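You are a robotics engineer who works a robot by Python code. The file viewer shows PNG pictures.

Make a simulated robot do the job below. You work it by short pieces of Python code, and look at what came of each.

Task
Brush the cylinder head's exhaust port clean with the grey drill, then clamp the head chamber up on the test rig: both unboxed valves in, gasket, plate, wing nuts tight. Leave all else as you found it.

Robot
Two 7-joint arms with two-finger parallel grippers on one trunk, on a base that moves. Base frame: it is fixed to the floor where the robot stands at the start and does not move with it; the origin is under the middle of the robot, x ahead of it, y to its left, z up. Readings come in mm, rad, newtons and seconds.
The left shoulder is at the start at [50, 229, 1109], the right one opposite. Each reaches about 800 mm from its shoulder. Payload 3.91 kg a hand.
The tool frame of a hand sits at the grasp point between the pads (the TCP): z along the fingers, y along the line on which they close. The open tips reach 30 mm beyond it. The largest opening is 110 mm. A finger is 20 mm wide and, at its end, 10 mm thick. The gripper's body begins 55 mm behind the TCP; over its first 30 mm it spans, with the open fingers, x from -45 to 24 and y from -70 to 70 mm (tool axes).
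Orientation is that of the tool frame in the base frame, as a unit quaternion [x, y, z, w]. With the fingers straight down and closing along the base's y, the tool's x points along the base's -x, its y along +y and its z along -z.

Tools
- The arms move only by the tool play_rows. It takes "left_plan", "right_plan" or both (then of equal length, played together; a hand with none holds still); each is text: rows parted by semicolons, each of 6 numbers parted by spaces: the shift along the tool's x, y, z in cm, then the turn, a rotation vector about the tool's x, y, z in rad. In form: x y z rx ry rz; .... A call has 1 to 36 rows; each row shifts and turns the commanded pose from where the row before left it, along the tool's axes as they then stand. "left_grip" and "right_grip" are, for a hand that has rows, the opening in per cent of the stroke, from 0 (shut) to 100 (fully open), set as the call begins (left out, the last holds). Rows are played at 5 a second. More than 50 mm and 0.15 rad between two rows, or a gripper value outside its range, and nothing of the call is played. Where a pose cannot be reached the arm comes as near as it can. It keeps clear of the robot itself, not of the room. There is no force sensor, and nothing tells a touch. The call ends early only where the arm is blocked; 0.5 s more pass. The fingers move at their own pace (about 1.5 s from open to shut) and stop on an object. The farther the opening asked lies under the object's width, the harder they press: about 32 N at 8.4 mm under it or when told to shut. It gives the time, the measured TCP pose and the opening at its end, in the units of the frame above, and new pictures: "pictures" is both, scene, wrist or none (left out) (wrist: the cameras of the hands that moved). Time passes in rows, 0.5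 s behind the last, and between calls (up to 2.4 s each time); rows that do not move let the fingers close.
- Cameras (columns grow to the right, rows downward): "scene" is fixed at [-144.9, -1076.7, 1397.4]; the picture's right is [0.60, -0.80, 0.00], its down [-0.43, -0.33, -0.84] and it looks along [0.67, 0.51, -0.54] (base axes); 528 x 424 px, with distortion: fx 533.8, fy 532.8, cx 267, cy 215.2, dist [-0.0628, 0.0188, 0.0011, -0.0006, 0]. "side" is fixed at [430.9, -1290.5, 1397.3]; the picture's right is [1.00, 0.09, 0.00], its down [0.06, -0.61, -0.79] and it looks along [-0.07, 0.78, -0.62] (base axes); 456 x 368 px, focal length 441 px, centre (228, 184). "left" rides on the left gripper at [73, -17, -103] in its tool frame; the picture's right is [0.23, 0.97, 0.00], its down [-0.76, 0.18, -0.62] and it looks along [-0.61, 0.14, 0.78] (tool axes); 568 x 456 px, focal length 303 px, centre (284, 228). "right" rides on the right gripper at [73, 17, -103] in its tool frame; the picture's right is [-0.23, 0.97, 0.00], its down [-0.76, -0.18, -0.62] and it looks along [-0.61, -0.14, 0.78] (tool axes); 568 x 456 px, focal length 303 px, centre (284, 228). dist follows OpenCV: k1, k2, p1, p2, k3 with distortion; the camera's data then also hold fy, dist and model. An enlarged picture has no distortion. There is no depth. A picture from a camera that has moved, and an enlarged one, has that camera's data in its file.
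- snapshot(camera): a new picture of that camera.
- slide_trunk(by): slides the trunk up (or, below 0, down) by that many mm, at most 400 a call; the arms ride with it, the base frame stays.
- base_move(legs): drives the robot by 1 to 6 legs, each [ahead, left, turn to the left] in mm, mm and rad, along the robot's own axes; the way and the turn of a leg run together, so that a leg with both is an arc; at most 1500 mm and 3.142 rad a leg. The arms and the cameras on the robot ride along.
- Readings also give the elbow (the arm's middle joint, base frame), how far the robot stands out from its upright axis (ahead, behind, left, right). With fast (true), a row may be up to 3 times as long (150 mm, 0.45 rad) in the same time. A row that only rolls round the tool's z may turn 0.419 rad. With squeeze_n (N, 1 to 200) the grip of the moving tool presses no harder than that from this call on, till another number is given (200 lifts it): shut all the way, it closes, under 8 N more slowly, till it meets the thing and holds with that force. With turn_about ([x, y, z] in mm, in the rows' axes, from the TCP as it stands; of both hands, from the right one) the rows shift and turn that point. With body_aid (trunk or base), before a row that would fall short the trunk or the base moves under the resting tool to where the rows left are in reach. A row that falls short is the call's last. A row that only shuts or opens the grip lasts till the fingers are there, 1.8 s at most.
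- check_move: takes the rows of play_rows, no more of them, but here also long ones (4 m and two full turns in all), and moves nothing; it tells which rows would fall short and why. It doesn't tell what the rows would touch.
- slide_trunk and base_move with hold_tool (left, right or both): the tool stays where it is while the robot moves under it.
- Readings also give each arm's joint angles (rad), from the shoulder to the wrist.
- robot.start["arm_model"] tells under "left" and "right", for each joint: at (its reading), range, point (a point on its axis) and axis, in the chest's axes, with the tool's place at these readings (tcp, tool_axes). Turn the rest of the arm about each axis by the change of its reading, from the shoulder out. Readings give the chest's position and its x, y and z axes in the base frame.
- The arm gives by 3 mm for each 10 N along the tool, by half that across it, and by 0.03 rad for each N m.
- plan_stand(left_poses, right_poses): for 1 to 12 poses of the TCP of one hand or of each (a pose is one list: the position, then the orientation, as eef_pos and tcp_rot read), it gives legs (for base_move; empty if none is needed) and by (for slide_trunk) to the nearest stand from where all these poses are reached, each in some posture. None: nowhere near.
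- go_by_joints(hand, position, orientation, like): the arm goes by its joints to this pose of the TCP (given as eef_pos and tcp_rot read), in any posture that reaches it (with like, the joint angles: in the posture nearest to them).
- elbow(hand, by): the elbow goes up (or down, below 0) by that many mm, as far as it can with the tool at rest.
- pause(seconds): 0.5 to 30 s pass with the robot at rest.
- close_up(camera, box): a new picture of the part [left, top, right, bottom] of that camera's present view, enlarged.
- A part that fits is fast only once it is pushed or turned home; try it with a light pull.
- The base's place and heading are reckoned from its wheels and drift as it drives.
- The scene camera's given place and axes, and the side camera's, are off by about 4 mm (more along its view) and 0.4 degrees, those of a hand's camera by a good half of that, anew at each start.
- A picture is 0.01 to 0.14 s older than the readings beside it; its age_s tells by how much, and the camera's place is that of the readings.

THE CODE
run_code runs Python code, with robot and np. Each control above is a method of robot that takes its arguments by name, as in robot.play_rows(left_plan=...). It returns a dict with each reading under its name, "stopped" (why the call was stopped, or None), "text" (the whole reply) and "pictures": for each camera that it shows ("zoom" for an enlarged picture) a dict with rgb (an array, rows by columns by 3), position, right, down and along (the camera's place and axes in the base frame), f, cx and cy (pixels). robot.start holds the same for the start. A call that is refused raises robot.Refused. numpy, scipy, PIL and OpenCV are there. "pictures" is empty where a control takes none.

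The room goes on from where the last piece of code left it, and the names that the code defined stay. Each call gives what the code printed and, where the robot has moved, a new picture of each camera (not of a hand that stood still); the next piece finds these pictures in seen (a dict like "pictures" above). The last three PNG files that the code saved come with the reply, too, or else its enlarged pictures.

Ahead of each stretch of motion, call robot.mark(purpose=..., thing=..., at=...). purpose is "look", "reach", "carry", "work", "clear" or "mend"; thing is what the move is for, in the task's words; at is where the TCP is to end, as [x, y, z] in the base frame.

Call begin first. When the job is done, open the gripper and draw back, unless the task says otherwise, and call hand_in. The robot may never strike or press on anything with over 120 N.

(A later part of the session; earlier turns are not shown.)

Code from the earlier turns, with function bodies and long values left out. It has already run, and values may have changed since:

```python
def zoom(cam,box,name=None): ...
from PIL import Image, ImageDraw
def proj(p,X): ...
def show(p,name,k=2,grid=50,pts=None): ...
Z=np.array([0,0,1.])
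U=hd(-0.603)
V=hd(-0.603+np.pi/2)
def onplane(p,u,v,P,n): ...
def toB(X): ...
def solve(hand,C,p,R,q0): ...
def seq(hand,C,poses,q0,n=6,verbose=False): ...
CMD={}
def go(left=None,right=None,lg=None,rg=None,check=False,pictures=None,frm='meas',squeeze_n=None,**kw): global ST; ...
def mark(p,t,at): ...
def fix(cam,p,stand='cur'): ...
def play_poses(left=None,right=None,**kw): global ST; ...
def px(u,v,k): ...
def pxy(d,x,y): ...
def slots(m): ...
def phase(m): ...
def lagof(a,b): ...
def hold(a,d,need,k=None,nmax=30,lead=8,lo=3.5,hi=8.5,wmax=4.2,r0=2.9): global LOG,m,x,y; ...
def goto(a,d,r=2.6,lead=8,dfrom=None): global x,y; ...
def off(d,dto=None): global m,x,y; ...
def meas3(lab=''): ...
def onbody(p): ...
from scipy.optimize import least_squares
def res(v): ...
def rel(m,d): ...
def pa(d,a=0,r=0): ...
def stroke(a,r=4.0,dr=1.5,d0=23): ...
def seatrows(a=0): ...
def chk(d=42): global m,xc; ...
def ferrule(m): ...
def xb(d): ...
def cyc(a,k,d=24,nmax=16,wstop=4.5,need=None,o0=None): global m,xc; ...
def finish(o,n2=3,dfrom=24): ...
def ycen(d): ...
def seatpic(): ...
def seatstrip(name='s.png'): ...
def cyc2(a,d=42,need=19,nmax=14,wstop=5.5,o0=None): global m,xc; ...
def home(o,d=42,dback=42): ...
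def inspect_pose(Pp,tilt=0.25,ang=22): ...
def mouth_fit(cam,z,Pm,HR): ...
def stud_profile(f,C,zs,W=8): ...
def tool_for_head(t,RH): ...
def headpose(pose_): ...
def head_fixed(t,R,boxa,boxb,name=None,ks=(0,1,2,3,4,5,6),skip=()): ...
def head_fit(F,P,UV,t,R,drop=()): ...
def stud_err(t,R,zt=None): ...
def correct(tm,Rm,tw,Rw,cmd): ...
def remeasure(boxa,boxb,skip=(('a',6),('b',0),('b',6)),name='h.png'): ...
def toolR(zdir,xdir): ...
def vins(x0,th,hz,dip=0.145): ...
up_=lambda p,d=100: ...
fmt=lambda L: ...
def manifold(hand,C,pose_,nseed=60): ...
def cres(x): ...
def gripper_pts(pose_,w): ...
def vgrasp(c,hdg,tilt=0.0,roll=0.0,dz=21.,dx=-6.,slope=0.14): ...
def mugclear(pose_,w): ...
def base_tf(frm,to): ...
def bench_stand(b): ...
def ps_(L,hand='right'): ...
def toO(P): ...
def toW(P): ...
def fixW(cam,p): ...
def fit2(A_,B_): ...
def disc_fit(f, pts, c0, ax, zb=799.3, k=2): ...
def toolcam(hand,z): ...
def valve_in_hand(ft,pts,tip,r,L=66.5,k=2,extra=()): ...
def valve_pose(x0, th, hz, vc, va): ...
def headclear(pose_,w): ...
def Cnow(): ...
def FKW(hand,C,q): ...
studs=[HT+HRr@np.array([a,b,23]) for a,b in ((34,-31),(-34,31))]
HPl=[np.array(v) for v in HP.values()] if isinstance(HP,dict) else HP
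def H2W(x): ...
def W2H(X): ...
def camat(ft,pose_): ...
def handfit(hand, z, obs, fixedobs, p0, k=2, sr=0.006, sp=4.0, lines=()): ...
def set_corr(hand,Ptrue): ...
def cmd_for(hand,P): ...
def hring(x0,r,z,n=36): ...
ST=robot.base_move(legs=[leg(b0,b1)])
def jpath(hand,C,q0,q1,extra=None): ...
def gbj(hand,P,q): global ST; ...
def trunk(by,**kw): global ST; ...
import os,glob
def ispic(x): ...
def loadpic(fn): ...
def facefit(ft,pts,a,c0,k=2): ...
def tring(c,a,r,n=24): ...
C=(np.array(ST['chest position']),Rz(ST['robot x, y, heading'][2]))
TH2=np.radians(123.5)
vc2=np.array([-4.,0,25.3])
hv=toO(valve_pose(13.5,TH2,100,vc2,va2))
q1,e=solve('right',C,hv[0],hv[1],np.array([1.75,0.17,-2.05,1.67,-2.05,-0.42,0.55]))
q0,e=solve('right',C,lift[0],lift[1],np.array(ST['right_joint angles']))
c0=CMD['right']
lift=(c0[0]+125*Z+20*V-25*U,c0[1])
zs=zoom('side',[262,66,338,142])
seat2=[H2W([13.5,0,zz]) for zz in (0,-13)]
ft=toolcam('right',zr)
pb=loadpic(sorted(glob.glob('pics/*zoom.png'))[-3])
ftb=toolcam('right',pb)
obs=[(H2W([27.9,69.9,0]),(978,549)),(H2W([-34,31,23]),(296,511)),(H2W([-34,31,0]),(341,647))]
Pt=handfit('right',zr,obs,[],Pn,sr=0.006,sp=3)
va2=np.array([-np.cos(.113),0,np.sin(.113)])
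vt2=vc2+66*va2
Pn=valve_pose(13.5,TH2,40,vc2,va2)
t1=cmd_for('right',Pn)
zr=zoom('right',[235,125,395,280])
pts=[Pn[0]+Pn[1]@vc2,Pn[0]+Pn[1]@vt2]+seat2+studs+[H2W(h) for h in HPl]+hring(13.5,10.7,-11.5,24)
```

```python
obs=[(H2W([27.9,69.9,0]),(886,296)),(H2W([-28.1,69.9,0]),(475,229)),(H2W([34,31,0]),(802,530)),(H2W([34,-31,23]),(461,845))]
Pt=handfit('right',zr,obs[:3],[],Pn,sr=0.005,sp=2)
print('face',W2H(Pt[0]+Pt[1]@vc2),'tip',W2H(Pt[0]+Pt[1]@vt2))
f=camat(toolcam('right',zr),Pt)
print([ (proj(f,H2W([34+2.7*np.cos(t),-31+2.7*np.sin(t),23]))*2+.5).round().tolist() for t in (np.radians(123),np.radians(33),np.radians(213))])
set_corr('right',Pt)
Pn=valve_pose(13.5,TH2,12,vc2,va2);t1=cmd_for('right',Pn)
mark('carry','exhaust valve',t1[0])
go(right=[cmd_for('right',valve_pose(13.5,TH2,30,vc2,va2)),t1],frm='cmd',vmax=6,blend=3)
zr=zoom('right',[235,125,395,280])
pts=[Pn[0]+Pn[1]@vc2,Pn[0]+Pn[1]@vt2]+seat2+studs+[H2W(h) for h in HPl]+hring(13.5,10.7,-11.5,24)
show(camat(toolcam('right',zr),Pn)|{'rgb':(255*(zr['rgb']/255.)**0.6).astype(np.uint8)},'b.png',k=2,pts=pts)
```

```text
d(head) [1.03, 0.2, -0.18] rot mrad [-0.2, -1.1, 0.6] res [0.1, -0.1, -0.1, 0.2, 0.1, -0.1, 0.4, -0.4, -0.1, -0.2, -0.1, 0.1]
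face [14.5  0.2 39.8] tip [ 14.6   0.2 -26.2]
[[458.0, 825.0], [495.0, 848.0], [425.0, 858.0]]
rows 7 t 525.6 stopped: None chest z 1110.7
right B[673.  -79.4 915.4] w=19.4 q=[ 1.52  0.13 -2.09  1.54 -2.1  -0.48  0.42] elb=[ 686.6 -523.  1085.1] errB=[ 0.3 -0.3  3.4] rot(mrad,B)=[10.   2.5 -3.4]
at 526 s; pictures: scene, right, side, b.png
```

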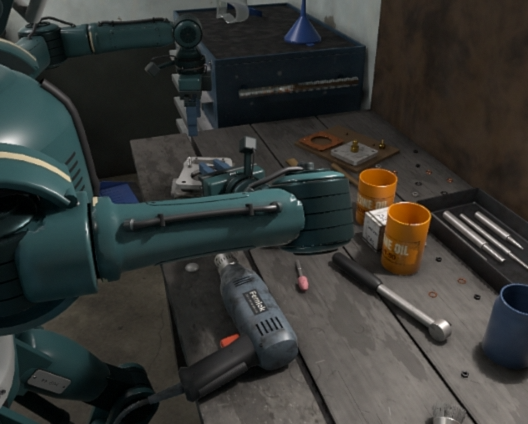

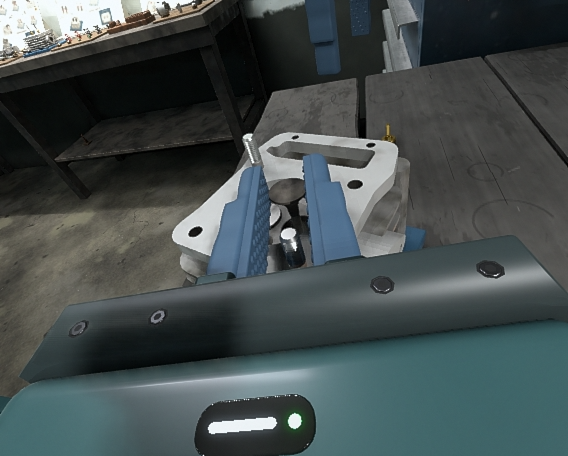

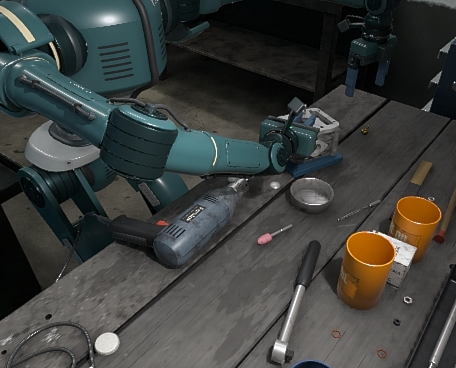

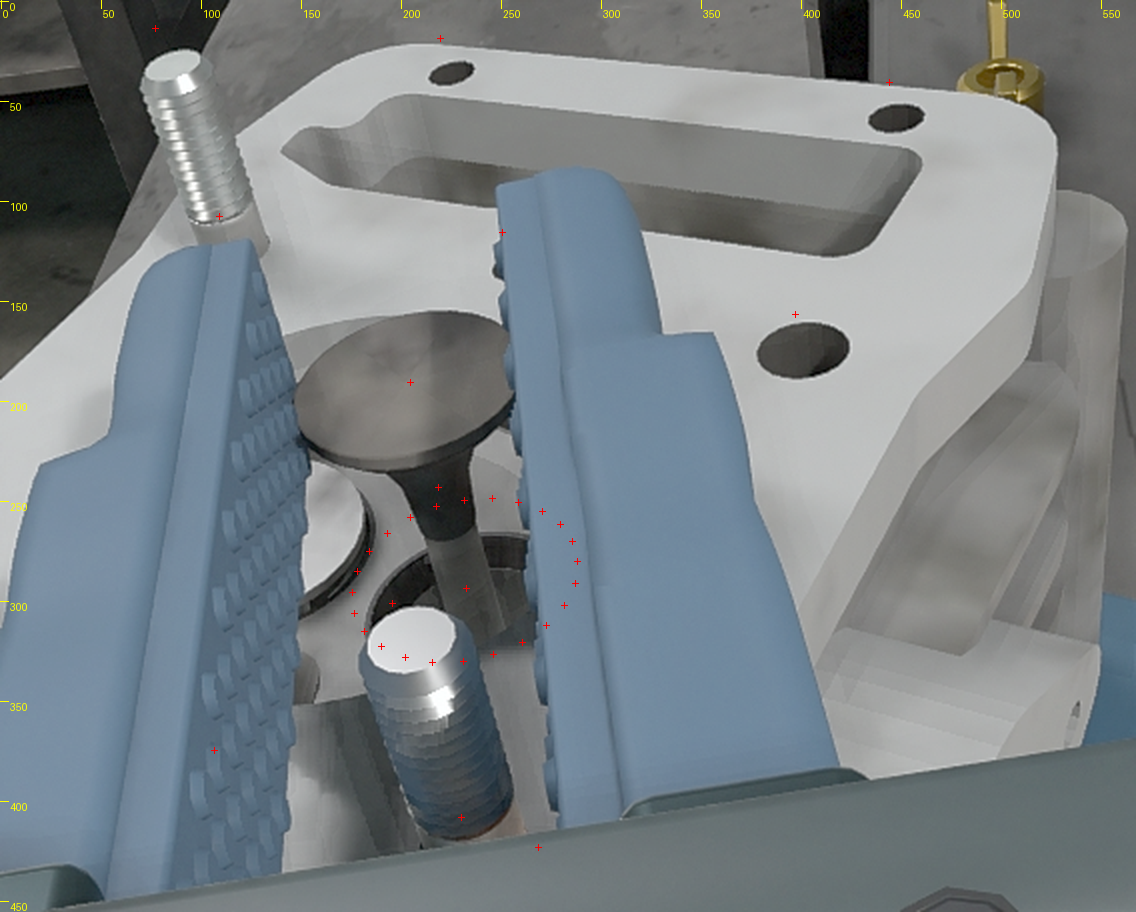

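```python
obs=[(H2W([27.9,69.9,0]),(896,118)),(H2W([-28.1,69.9,0]),(452,73)),(H2W([34,31,0]),(803,350)),(H2W([34,-31,23]),(412,640)),(H2W([-34,31,23]),(173,65))]
Pt=handfit('right',zr,obs,[],Pn,sr=0.01,sp=4)
print('face',W2H(Pt[0]+Pt[1]@vc2),'tip',W2H(Pt[0]+Pt[1]@vt2))
zr3=zoom('right',[262,170,322,240])
f3=camat(toolcam('right',zr3),Pt);f3['rgb']=(255*(zr3['rgb']/255.)**0.5).astype(np.uint8)
show(f3,'a.png',k=2,pts=hring(13.5,10.7,-11.5,24)+[H2W([13.5,0,zz]) for zz in (10,0,-10,-20)])
fl=sorted(glob.glob('pics/*zoom.png'));print(fl[-5:])
```

```text
d(head) [-0.37, -0.27, 3.86] rot mrad [5.8, 4.5, 1.0] res [-0.2, 0.3, -0.1, -0.4, 0.4, -0.2, -0.1, 0.1, 0.1, 0.1, -0.1, 0.0, 1.0, 0.7, -0.2, 0.1]
face [13.1 -0.2 16. ] tip [ 12.8   0.1 -50. ]
['pics/868_zoom.png', 'pics/869_zoom.png', 'pics/872_zoom.png', 'pics/875_zoom.png', 'pics/877_zoom.png']
at 526 s; pictures: a.png
```

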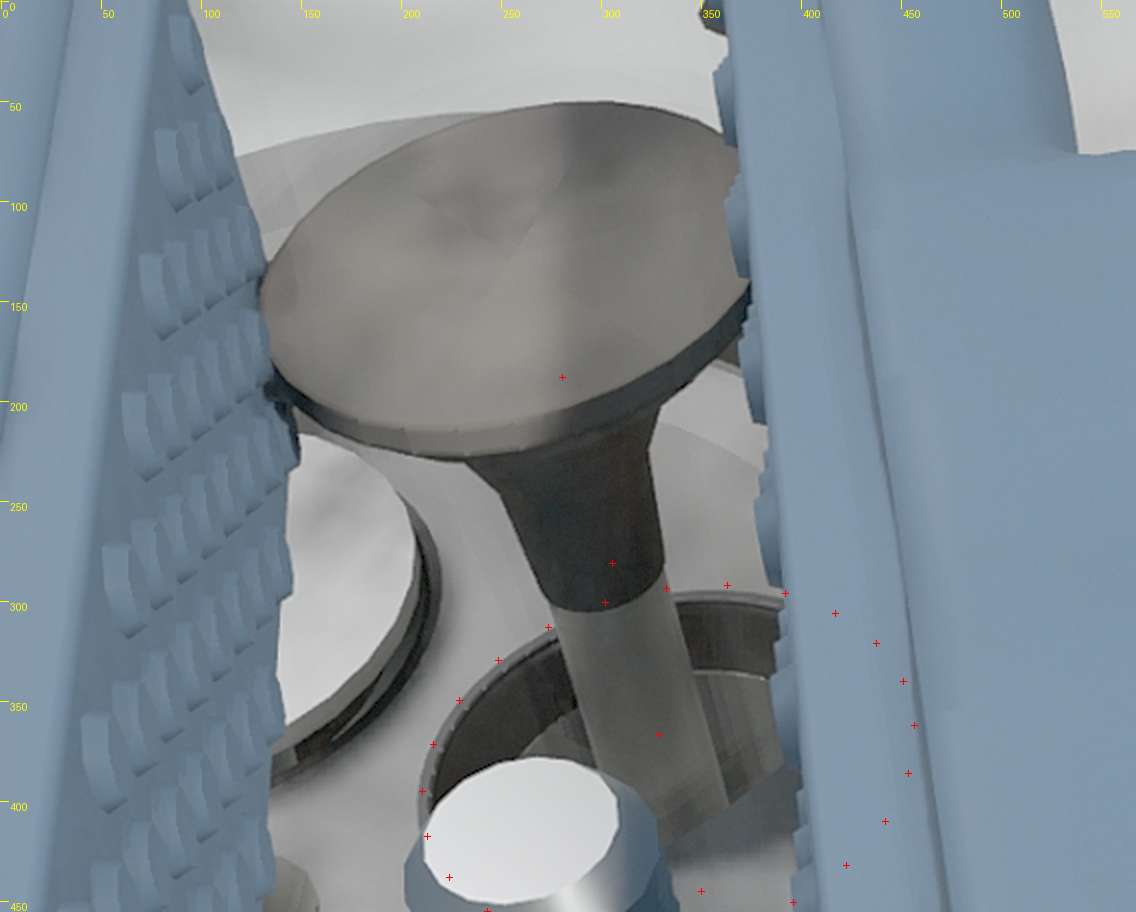

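```python
pa=loadpic('pics/872_zoom.png');pb=loadpic('pics/875_zoom.png')
def crop(p,box,k=5,g=0.6): return np.array(Image.fromarray((255*(p['rgb']/255.)**g).astype(np.uint8)).crop(box).resize(((box[2]-box[0])*k,(box[3]-box[1])*k),Image.BICUBIC))
Image.fromarray(np.hstack([crop(pa,(140,145,280,325)),crop(pb,(140,145,280,325))])).save('a.png')
# earlier pictures that look down into the seats
for fn in sorted(glob.glob('pics/*zoom.png')):
    p=loadpic(fn)
    n=int(os.path.basename(fn)[:3])
    if n<110 or n>725:
        d=np.array(p['along'])
        print(n,toB(np.array(p['position'])).round().astype(int).tolist(),round(p['f']),round(float(d[2]),2),end=' | ')
```

```text
2 [491, -969, 1397] 1504 -0.54 | 3 [491, -969, 1397] 1863 -0.54 | 4 [491, -969, 1397] 1590 -0.54 | 5 [1087, -819, 1397] 1353 -0.62 | 6 [1087, -819, 1397] 1160 -0.62 | 7 [1087, -819, 1397] 902 -0.62 | 8 [491, -969, 1397] 1392 -0.54 | 9 [491, -969, 1397] 1637 -0.54 | 10 [491, -969, 1397] 1095 -0.54 | 11 [491, -969, 1397] 3514 -0.54 | 12 [1087, -819, 1397] 1490 -0.62 | 13 [416, -162, 1144] 1062 -0.78 | 14 [491, -969, 1397] 2539 -0.54 | 15 [491, -969, 1397] 1158 -0.54 | 16 [1087, -819, 1397] 1006 -0.62 | 17 [491, -969, 1397] 1504 -0.54 | 18 [1087, -819, 1397] 1160 -0.62 | 19 [491, -969, 1397] 1590 -0.54 | 20 [1087, -819, 1397] 1353 -0.62 | 21 [491, -969, 1397] 4054 -0.54 | 22 [1087, -819, 1397] 3247 -0.62 | 23 [491, -969, 1397] 2027 -0.54 | 24 [1087, -819, 1397] 1177 -0.62 | 25 [491, -969, 1397] 3676 -0.54 | 26 [416, -162, 1144] 781 -0.78 | 27 [1087, -819, 1397] 812 -0.62 | 28 [307, 158, 1118] 573 -0.78 | 29 [491, -969, 1397] 1212 -0.54 | 30 [1087, -819, 1397] 1118 -0.62 | 31 [491, -969, 1397] 2971 -0.54 | 32 [1087, -819, 1397] 2320 -0.62 | 33 [491, -969, 1397] 5562 -0.54 | 34 [1087, -819, 1397] 4024 -0.62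 | 39 [491, -969, 1397] 3676 -0.54 | 43 [314, -141, 1117] 661 -0.78 | 44 [1087, -819, 1397] 706 -0.62 | 48 [534, -742, 1224] 716 -0.78 | 49 [534, -742, 1224] 716 -0.78 | 50 [625, -416, 1197] 767 -0.78 | 51 [625, -416, 1197] 986 -0.78 | 52 [534, -742, 1224] 1150 -0.78 | 57 [760, -428, 1070] 642 -0.79 | 58 [760, -428, 1070] 1725 -0.79 | 59 [524, -560, 1101] 986 -0.78 | 60 [760, -428, 1070] 1972 -0.79 | 61 [760, -428, 1070] 1972 -0.79 | 62 [524, -560, 1101] 1972 -0.78 | 63 [524, -560, 1101] 1972 -0.78 | 70 [1087, -819, 1397] 1624 -0.62 | 71 [491, -969, 1397] 1858 -0.54 | 72 [753, -427, 1008] 511 -0.77 | 75 [725, -539, 1011] 552 -0.8 | 76 [1087, -819, 1397] 1624 -0.62 | 77 [725, -539, 1011] 1314 -0.8 | 83 [719, -540, 985] 554 -0.78 | 84 [719, -540, 985] 554 -0.78 | 87 [605, -121, 1075] 554 -0.78 | 88 [1087, -819, 1397] 3866 -0.62 | 91 [520, -466, 983] 511 -0.78 | 92 [1087, -819, 1397] 4059 -0.62 | 95 [1087, -819, 1397] 4059 -0.62 | 98 [1087, -819, 1397] 1353 -0.62 | 100 [491, -969, 1397] 4514 -0.54 | 101 [1087, -819, 1397] 2952 -0.62 | 102 [491, -969, 1397] 3771 -0.54 | 103 [1087, -819, 1397] 3064 -0.62 | 106 [491, -969, 1397] 4514 -0.54 | 107 [1087, -819, 1397] 2952 -0.62 | 109 [491, -969, 1397] 3011 -0.54 | 726 [1087, -819, 1397] 2647 -0.62 | 732 [1087, -819, 1397] 2647 -0.62 | 733 [347, -278, 967] 4842 -0.76 | 735 [1087, -819, 1397] 2647 -0.62 | 737 [302, -263, 1003] 554 -0.16 | 738 [491, -969, 1397] 3157 -0.54 | 739 [302, -263, 1003] 2149 -0.16 | 740 [491, -969, 1397] 2685 -0.54 | 741 [1087, -819, 1397] 1933 -0.62 | 742 [1087, -819, 1397] 2647 -0.62 | 748 [585, -43, 1115] 554 -0.79 | 749 [491, -969, 1397] 3159 -0.54 | 750 [1087, -819, 1397] 2647 -0.62 | 752 [1087, -819, 1397] 1341 -0.62 | 756 [585, -43, 1107] 554 -0.79 | 757 [491, -969, 1397] 3166 -0.54 | 758 [1087, -819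, 1397] 2647 -0.62 | 761 [585, -44, 1095] 554 -0.79 | 762 [491, -969, 1397] 3166 -0.54 | 763 [1087, -819, 1397] 2647 -0.62 | 766 [584, -43, 1015] 554 -0.79 | 767 [491, -969, 1397] 3177 -0.54 | 768 [1087, -819, 1397] 2647 -0.62 | 771 [585, -43, 1005] 554 -0.79 | 772 [491, -969, 1397] 3177 -0.54 | 773 [1087, -819, 1397] 2647 -0.62 | 777 [655, -54, 1083] 715 -0.92 | 778 [655, -54, 1083] 1533 -0.92 | 779 [491, -969, 1397] 3177 -0.54 | 780 [1087, -819, 1397] 2647 -0.62 | 783 [491, -969, 1397] 2498 -0.54 | 784 [491, -969, 1397] 1574 -0.54 | 785 [1087, -819, 1397] 1829 -0.62 | 786 [1087, -819, 1397] 1624 -0.62 | 790 [624, 238, 1103] 1810 -0.78 | 800 [934, -739, 1058] 1255 -0.74 | 801 [614, 195, 1101] 1062 -0.78 | 802 [614, 195, 1101] 1810 -0.78 | 807 [1015, -696, 956] 1146 -0.74 | 810 [1018, -687, 934] 1146 -0.74 | 814 [989, -714, 1053] 920 -0.74 | 823 [1087, -819, 1397] 2136 -0.62 | 824 [633, -167, 1082] 1104 -0.71 | 827 [1087, -819, 1397] 2136 -0.62 | 828 [630, -166, 1030] 1104 -0.7 | 831 [1087, -819, 1397] 2136 -0.62 | 832 [631, -165, 999] 952 -0.7 | 835 [1087, -819, 1397] 2136 -0.62 | 836 [631, -165, 998] 952 -0.7 | 838 [631, -165, 998] 2654 -0.7 | 842 [491, -969, 1397] 986 -0.54 | 843 [1087, -819, 1397] 718 -0.62 | 846 [1016, -748, 1053] 860 -0.88 | 848 [1016, -748, 1053] 1062 -0.88 | 850 [994, -779, 955] 863 -0.85 | 854 [994, -777, 942] 767 -0.85 | 857 [853, -491, 941] 657 -0.85 | 861 [894, -453, 937] 986 -0.78 | 864 [894, -453, 937] 986 -0.78 | 868 [1087, -819, 1397] 2136 -0.62 | 869 [710, -169, 1082] 1104 -0.69 | 872 [709, -169, 1025] 890 -0.69 | 875 [709, -168, 998] 890 -0.68 | 877 [709, -168, 998] 1972 -0.68 |
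at 526 s; pictures: a.png
```

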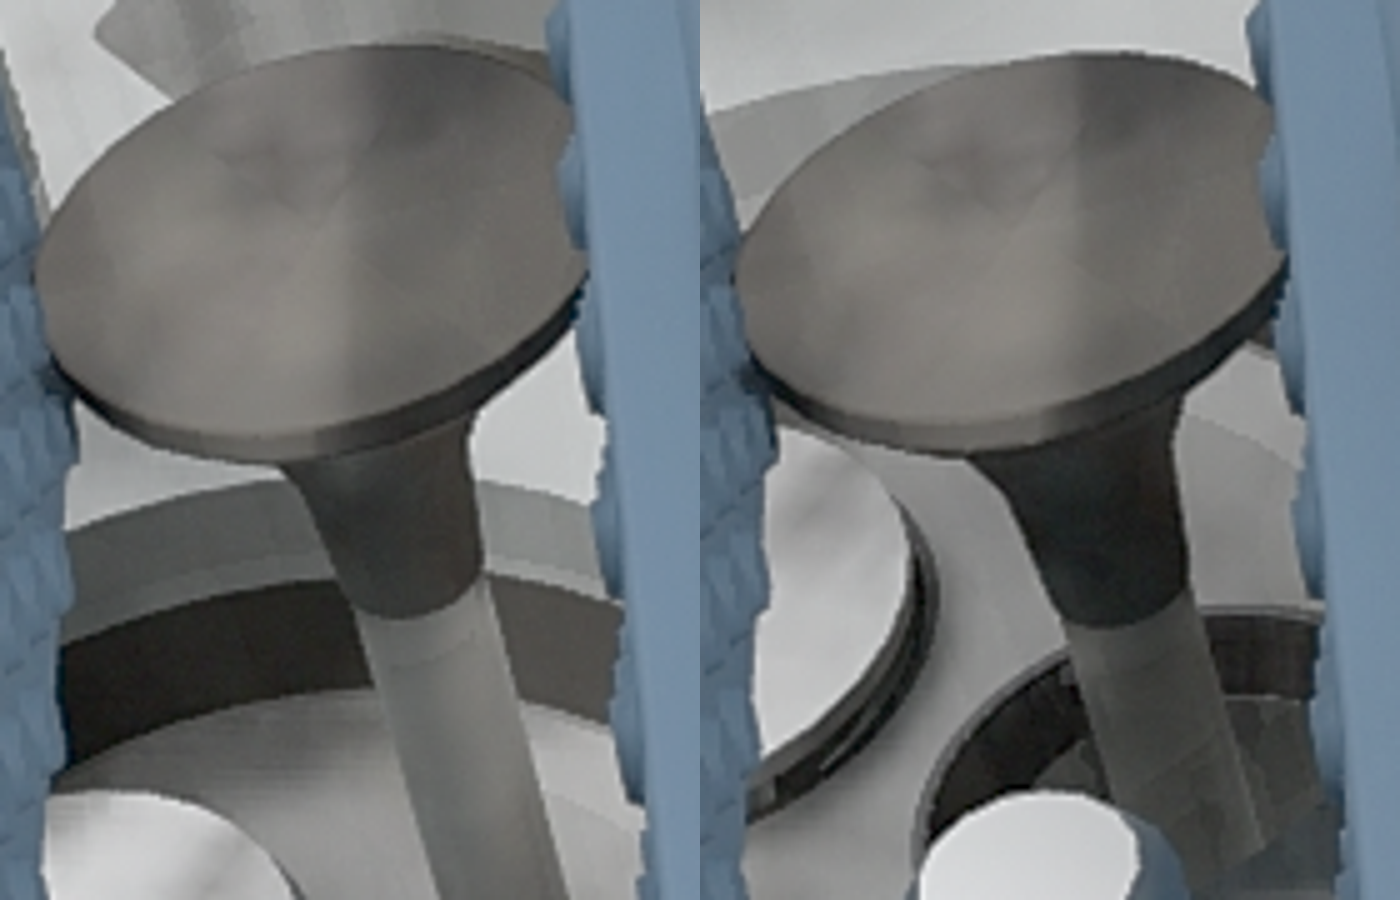

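```python
def discpose(ft,pts,r=None):
    def un(x): a=np.array([-1,x[3],x[4]]);return x[:3],a/np.linalg.norm(a)
    def r_(x):
        c,a=un(x);o=[np.linalg.norm(onplane(ft,u,v,c,a)-c)-x[5] for u,v in pts]
        return np.r_[o,(c[1]+0.1)*0.3,a[1]*5,(x[5]-r)*1.0]
    s=least_squares(r_,[-4,0,25,0,0.11,r]);c,a=un(s.x);print('face',c.round(2).tolist(),'dir',a.round(3).tolist(),'r %.2f'%s.x[5],'res',s.fun.round(2).tolist());return c,a
cv=lambda L,x0:[(140+(u-x0+.5)/5-.5,145+(v+.5)/5-.5) for u,v in L]
A_=cv([(36,280),(60,205),(120,143),(200,93),(300,56),(395,44),(470,53),(540,81),(575,287),(520,346),(450,392),(380,419),(315,433),(230,436),(150,418),(90,382),(50,335)],0)
B_=cv([(737,278),(760,210),(820,148),(900,98),(1000,63),(1100,52),(1180,61),(1240,86),(1280,270),(1225,332),(1150,379),(1080,407),(1015,421),(930,425),(850,409),(790,376),(750,330)],700)
ca,aa=discpose(toolcam('right',pa),A_,10.0);cb,ab=discpose(toolcam('right',pb),B_,10.0)
print('tip now',W2H(Pt[0]+Pt[1]@(cb+66*ab)),'face',W2H(Pt[0]+Pt[1]@cb))
for n,nm in ((778,'a.png'),(739,'b.png'),(58,'c.png')):
    p=loadpic('pics/%03d_zoom.png'%n);p['rgb']=(255*(p['rgb']/255.)**0.5).astype(np.uint8);show(p,nm,k=2)
```

```text
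face [-5.08, -0.33, 27.02] dir [-0.989, -0.007, 0.146] r 9.95 res [0.11, 0.16, -0.05, -0.14, -0.02, 0.07, 0.03, -0.01, -0.1, -0.04, 0.06, 0.06, 0.05, 0.04, -0.06, -0.15, -0.04, -0.07, -0.03, -0.05]
face [-5.39, -0.42, 27.68] dir [-0.994, -0.011, 0.11] r 9.95 res [0.1, 0.11, -0.06, -0.07, -0.01, 0.01, 0.04, -0.02, -0.08, -0.01, 0.0, 0.06, 0.04, 0.03, -0.05, -0.12, -0.04, -0.1, -0.05, -0.05]
tip now [ 10.7   1.2 -51.6] face [11.5  1.4 14.4]
at 526 s; pictures: a.png, b.png, c.png
```

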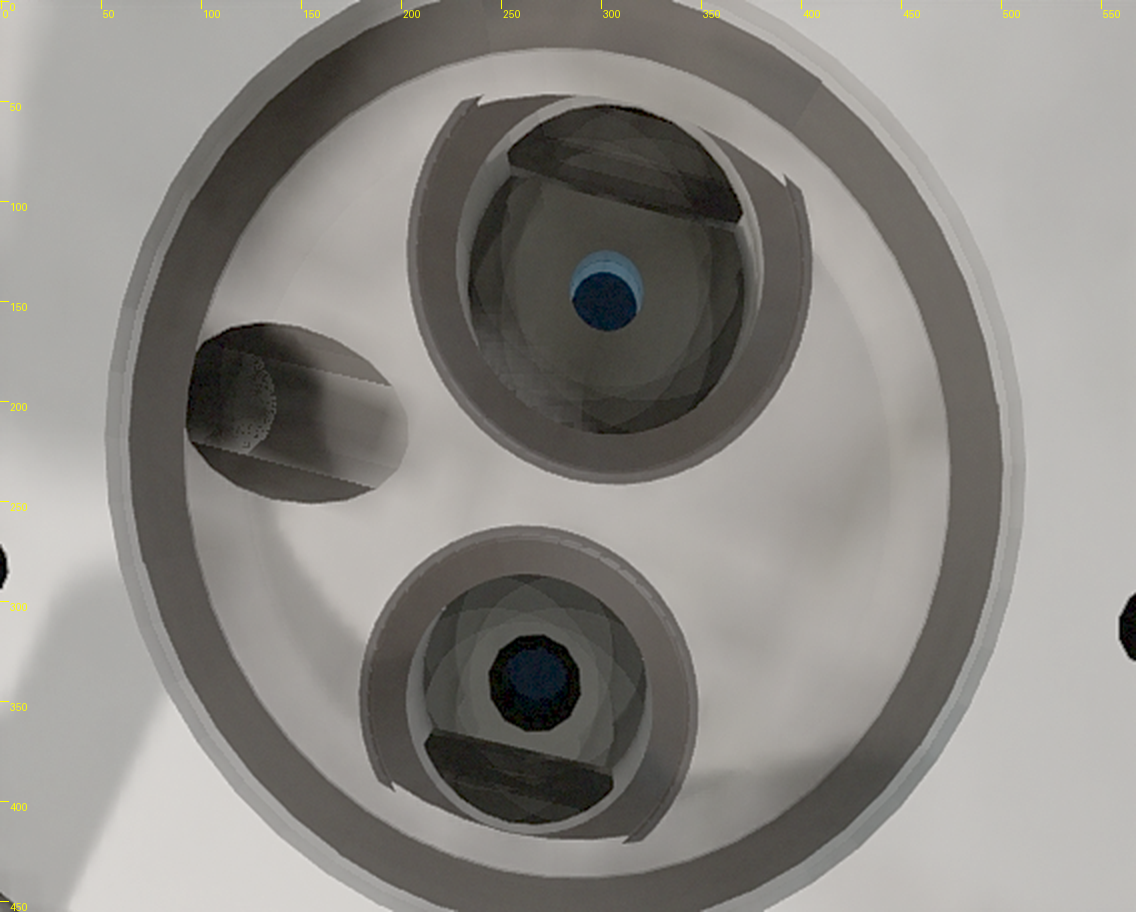

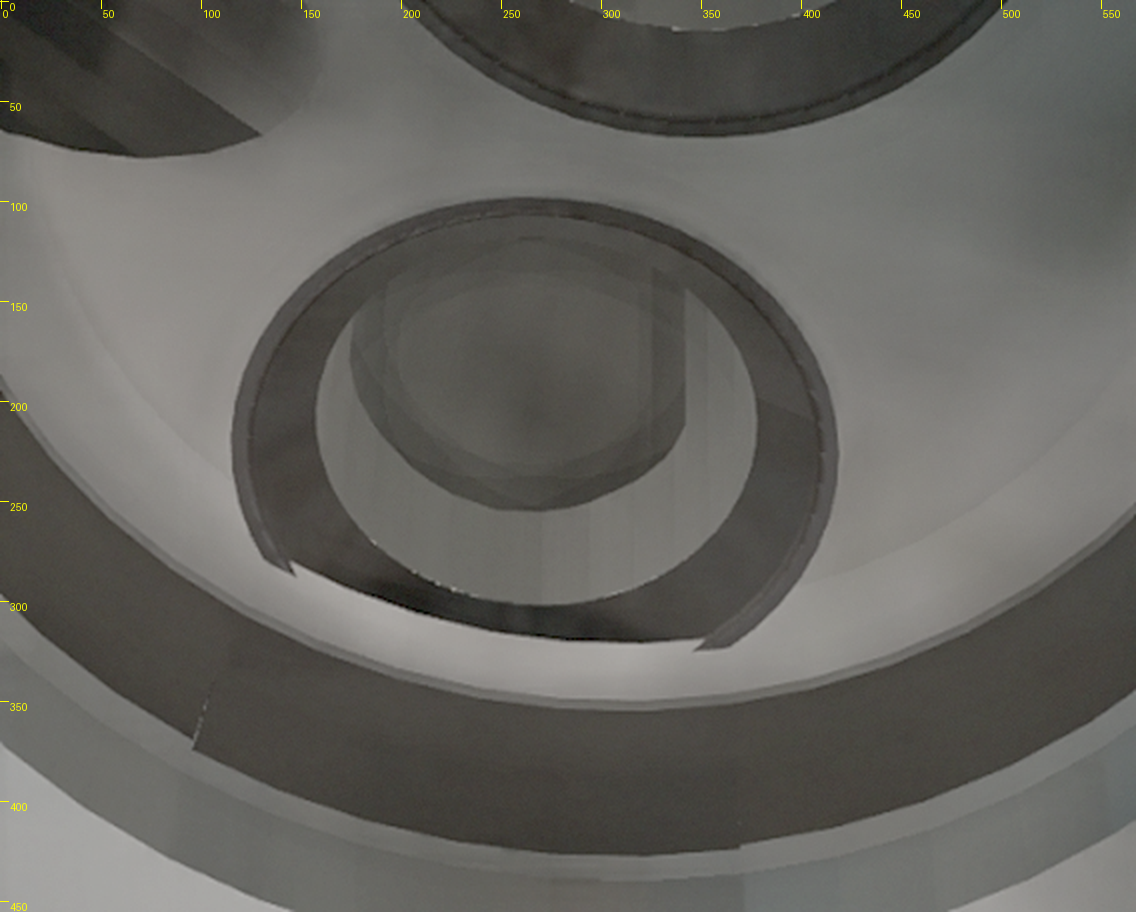

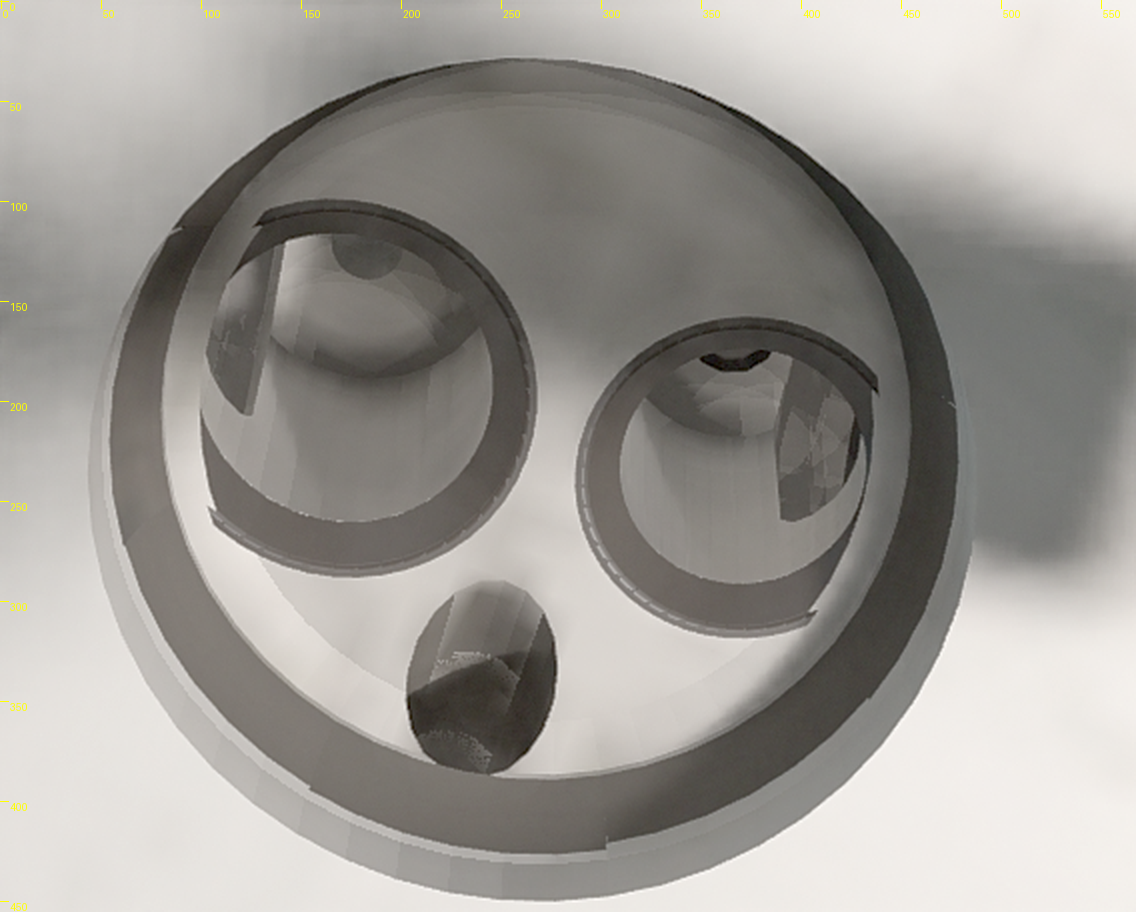

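```python
c0=CMD['right'];Rr_=c0[1];ya=Rr_[:,1];aa_=np.cross(ya,Z);aa_*=np.sign(aa_@Rr_[:,2])
mark('mend','exhaust valve',c0[0])
d=0.9*ya-0.5*aa_
P=[(c0[0]+4*Z,Rr_),(c0[0]+7*Z+0.5*d,Rr_),(c0[0]+7*Z+d,Rr_),(c0[0]+5*Z+d,Rr_),(c0[0]+2.5*Z+d,Rr_),(c0[0]+d,Rr_)]
play_poses(right=P)
zr=zoom('right',[235,125,395,280])
pts=[Pn[0]+Pn[1]@vc2,Pn[0]+Pn[1]@vt2]+seat2+studs+[H2W(h) for h in HPl]+hring(13.5,10.7,-11.5,24)
show(camat(toolcam('right',zr),Pn)|{'rgb':(255*(zr['rgb']/255.)**0.6).astype(np.uint8)},'b.png',k=2,pts=pts)
```

```text
t 527.1 stopped: None
left B[687.7 192.  924.4] w=101.1 q=[ 1.47  1.29 -1.44  1.58  1.54 -1.61 -0.1 ] elb=[ 386.6  219.8 1104.3] errB=[-0.2 -1.8  0.3] rot(mrad,B)=[0. 0. 0.]
right B[673.5 -79.6 915.7] w=19.3 q=[ 1.52  0.13 -2.1   1.54 -2.1  -0.48  0.43] elb=[ 686.5 -521.2 1088.5] errB=[-0.3 -0.2  3.7] rot(mrad,B)=[11.4  2.3  2.1]
at 527 s; pictures: scene, side, b.png
```

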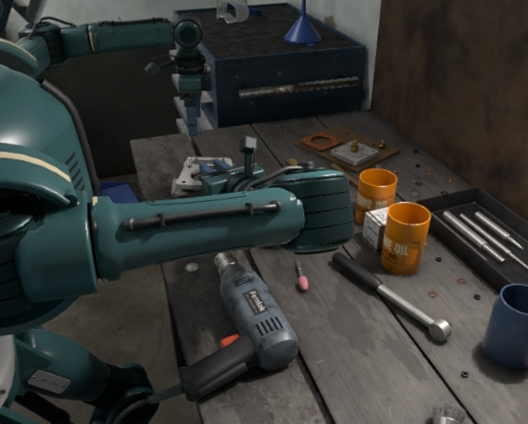

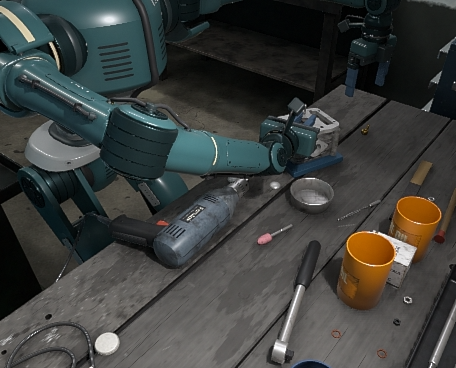

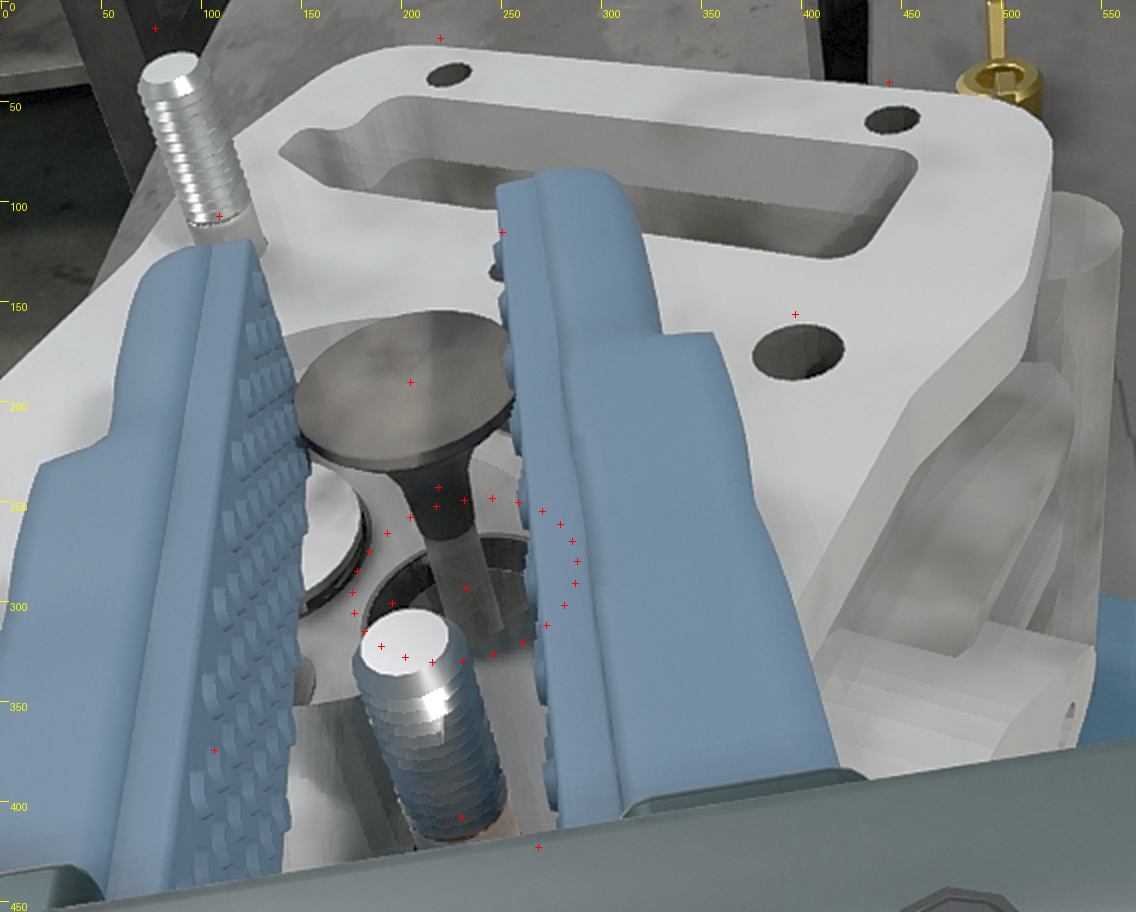

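```python
obs=[(H2W([27.9,69.9,0]),(892,120)),(H2W([-28.1,69.9,0]),(449,75)),(H2W([34,31,0]),(798,352)),(H2W([34,-31,23]),(405,642)),(H2W([-34,31,23]),(170,68))]
Pt2=handfit('right',zr,obs,[],Pn,sr=0.01,sp=4)
zr4=zoom('right',[262,170,322,240])
f4=camat(toolcam('right',zr4),Pt2);f4['rgb']=(255*(zr4['rgb']/255.)**0.5).astype(np.uint8)
show(f4,'a.png',k=2,pts=hring(13.5,10.7,-11.5,24)+[H2W([13.5,0,zz]) for zz in (16,10,0,-10,-20)])
p778=loadpic('pics/778_zoom.png');p777=loadpic('pics/777_zoom.png')
Image.fromarray(crop(p778,(200,280,340,420),6,0.4)).save('b.png')
show(fix('left',p777),'c.png',k=2,pts=[H2W(h) for h in HPl])
```

```text
d(head) [0.14, -0.12, 4.11] rot mrad [5.3, 5.8, 1.7] res [-0.3, 0.3, -0.0, -0.3, 0.4, -0.2, -0.1, 0.2, -0.0, -0.0, -0.0, -0.0, 1.0, 0.8, -0.1, 0.2]
at 527 s; pictures: a.png, b.png, c.png
```

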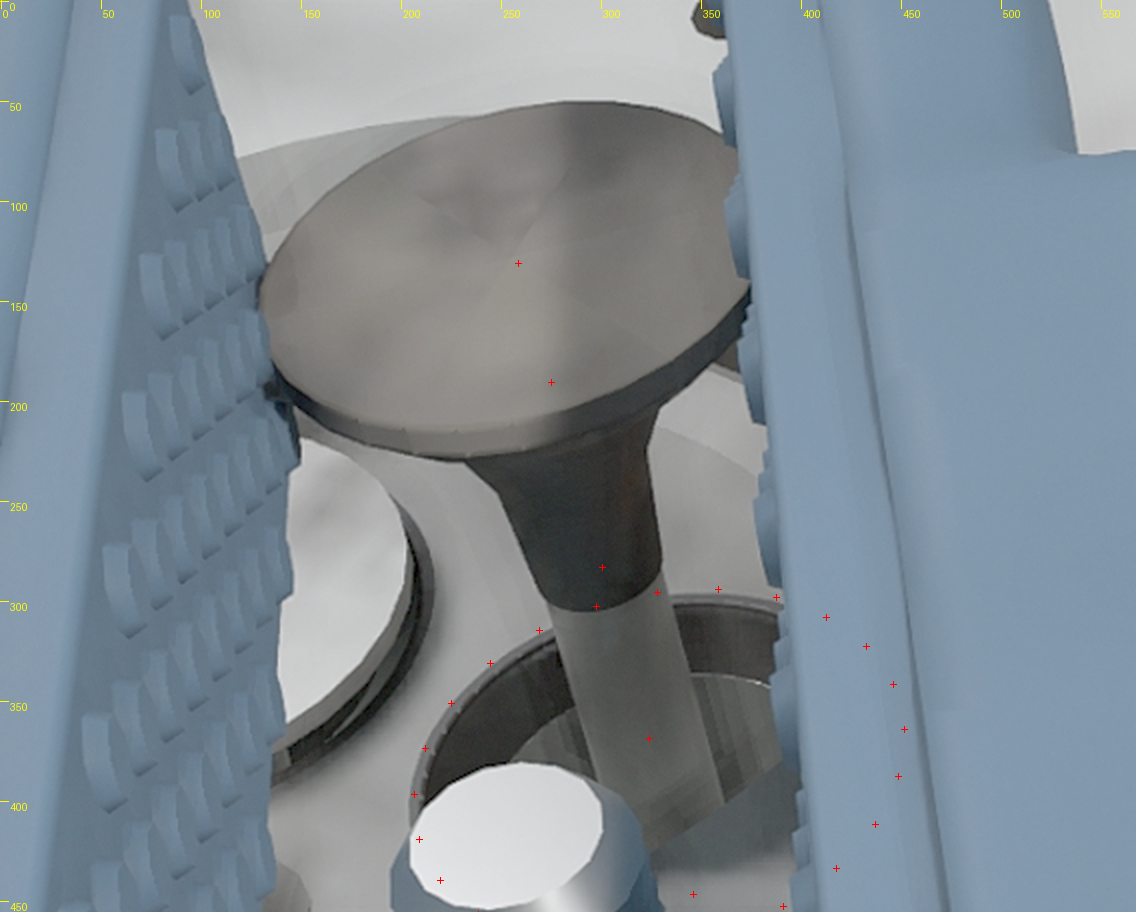

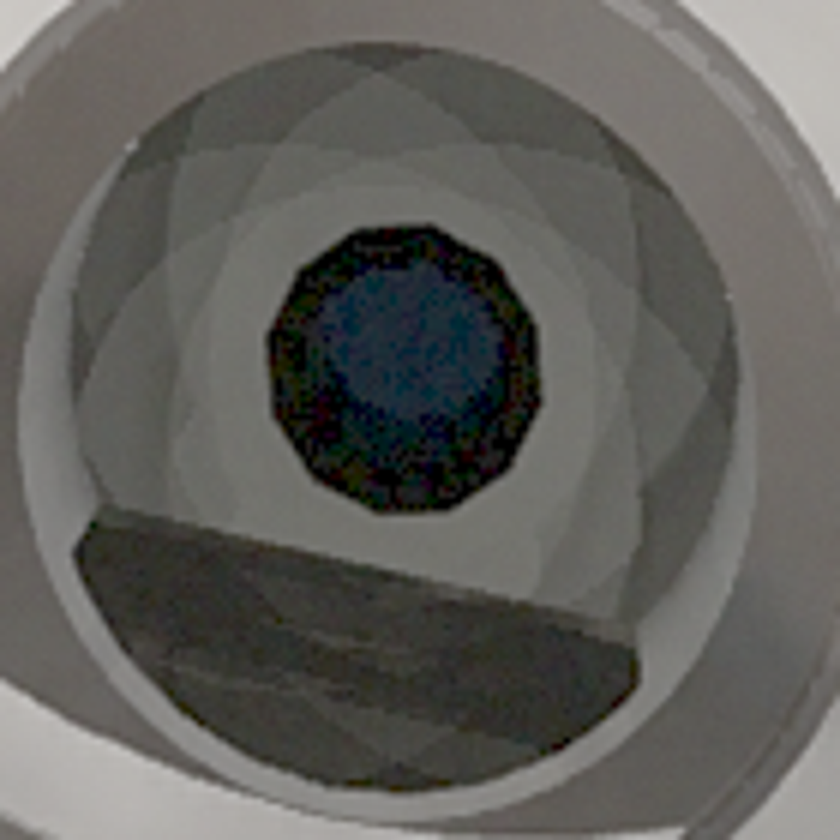

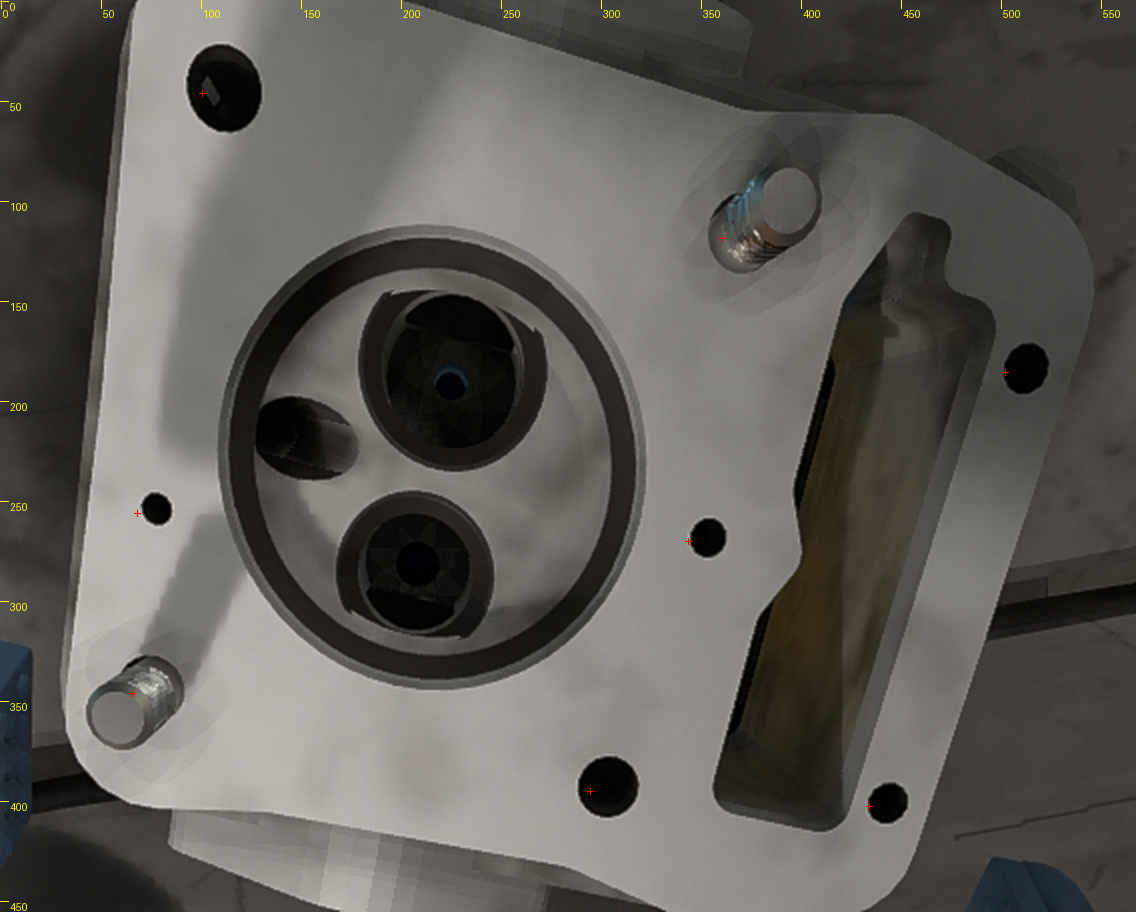

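```python
L=[]
for fn in sorted(glob.glob('pics/*zoom.png')):
    n=int(os.path.basename(fn)[:3])
    if 109<n<726:
        p=loadpic(fn);L.append((n,toB(np.array(p['position'])).round().astype(int).tolist(),round(p['f'])))
print(len(L));print([l for l in L if l[1][2]<1390])
def sheet(ns,name,g=0.55,cols=3,k=1):
    ims=[]
    for n in ns:
        p=loadpic('pics/%03d_zoom.png'%n);im=Image.fromarray((255*(p['rgb']/255.)**g).astype(np.uint8)).resize((568*k,456*k));ImageDraw.Draw(im).text((4,4),str(n),fill='yellow');ims.append(np.array(im))
    while len(ims)%cols: ims.append(ims[0]*0)
    Image.fromarray(np.vstack([np.hstack(ims[i:i+cols]) for i in range(0,len(ims),cols)])).save(name)
sheet([733,726,732,60,61,62],'a.png')
```

```text
312
[(113, [502, -591, 945], 493), (132, [590, -180, 1016], 1380), (158, [585, -188, 994], 2654), (163, [585, -196, 994], 2654), (178, [501, -593, 946], 493), (182, [585, -193, 997], 2654), (183, [585, -193, 997], 554), (189, [587, -173, 996], 2654), (200, [503, -620, 944], 493), (211, [534, -548, 1027], 573), (214, [582, -138, 1018], 554), (228, [308, -231, 969], 554), (234, [323, -265, 970], 2149), (235, [323, -265, 970], 554), (239, [359, -301, 972], 2149), (240, [359, -301, 972], 554), (245, [338, -278, 969], 2149), (246, [338, -278, 969], 554), (251, [349, -295, 973], 2149), (252, [349, -295, 973], 554), (261, [340, -278, 968], 2149), (262, [340, -278, 968], 554), (274, [340, -277, 969], 2149), (275, [340, -277, 969], 554), (326, [351, -284, 969], 2149), (327, [351, -284, 969], 554), (405, [346, -274, 970], 2149), (406, [346, -274, 970], 554), (457, [358, -295, 967], 554), (458, [358, -295, 967], 554), (465, [358, -295, 967], 554), (554, [351, -282, 970], 4842), (567, [354, -278, 970], 4842), (595, [349, -280, 968], 4842)]
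at 527 s; pictures: a.png
```

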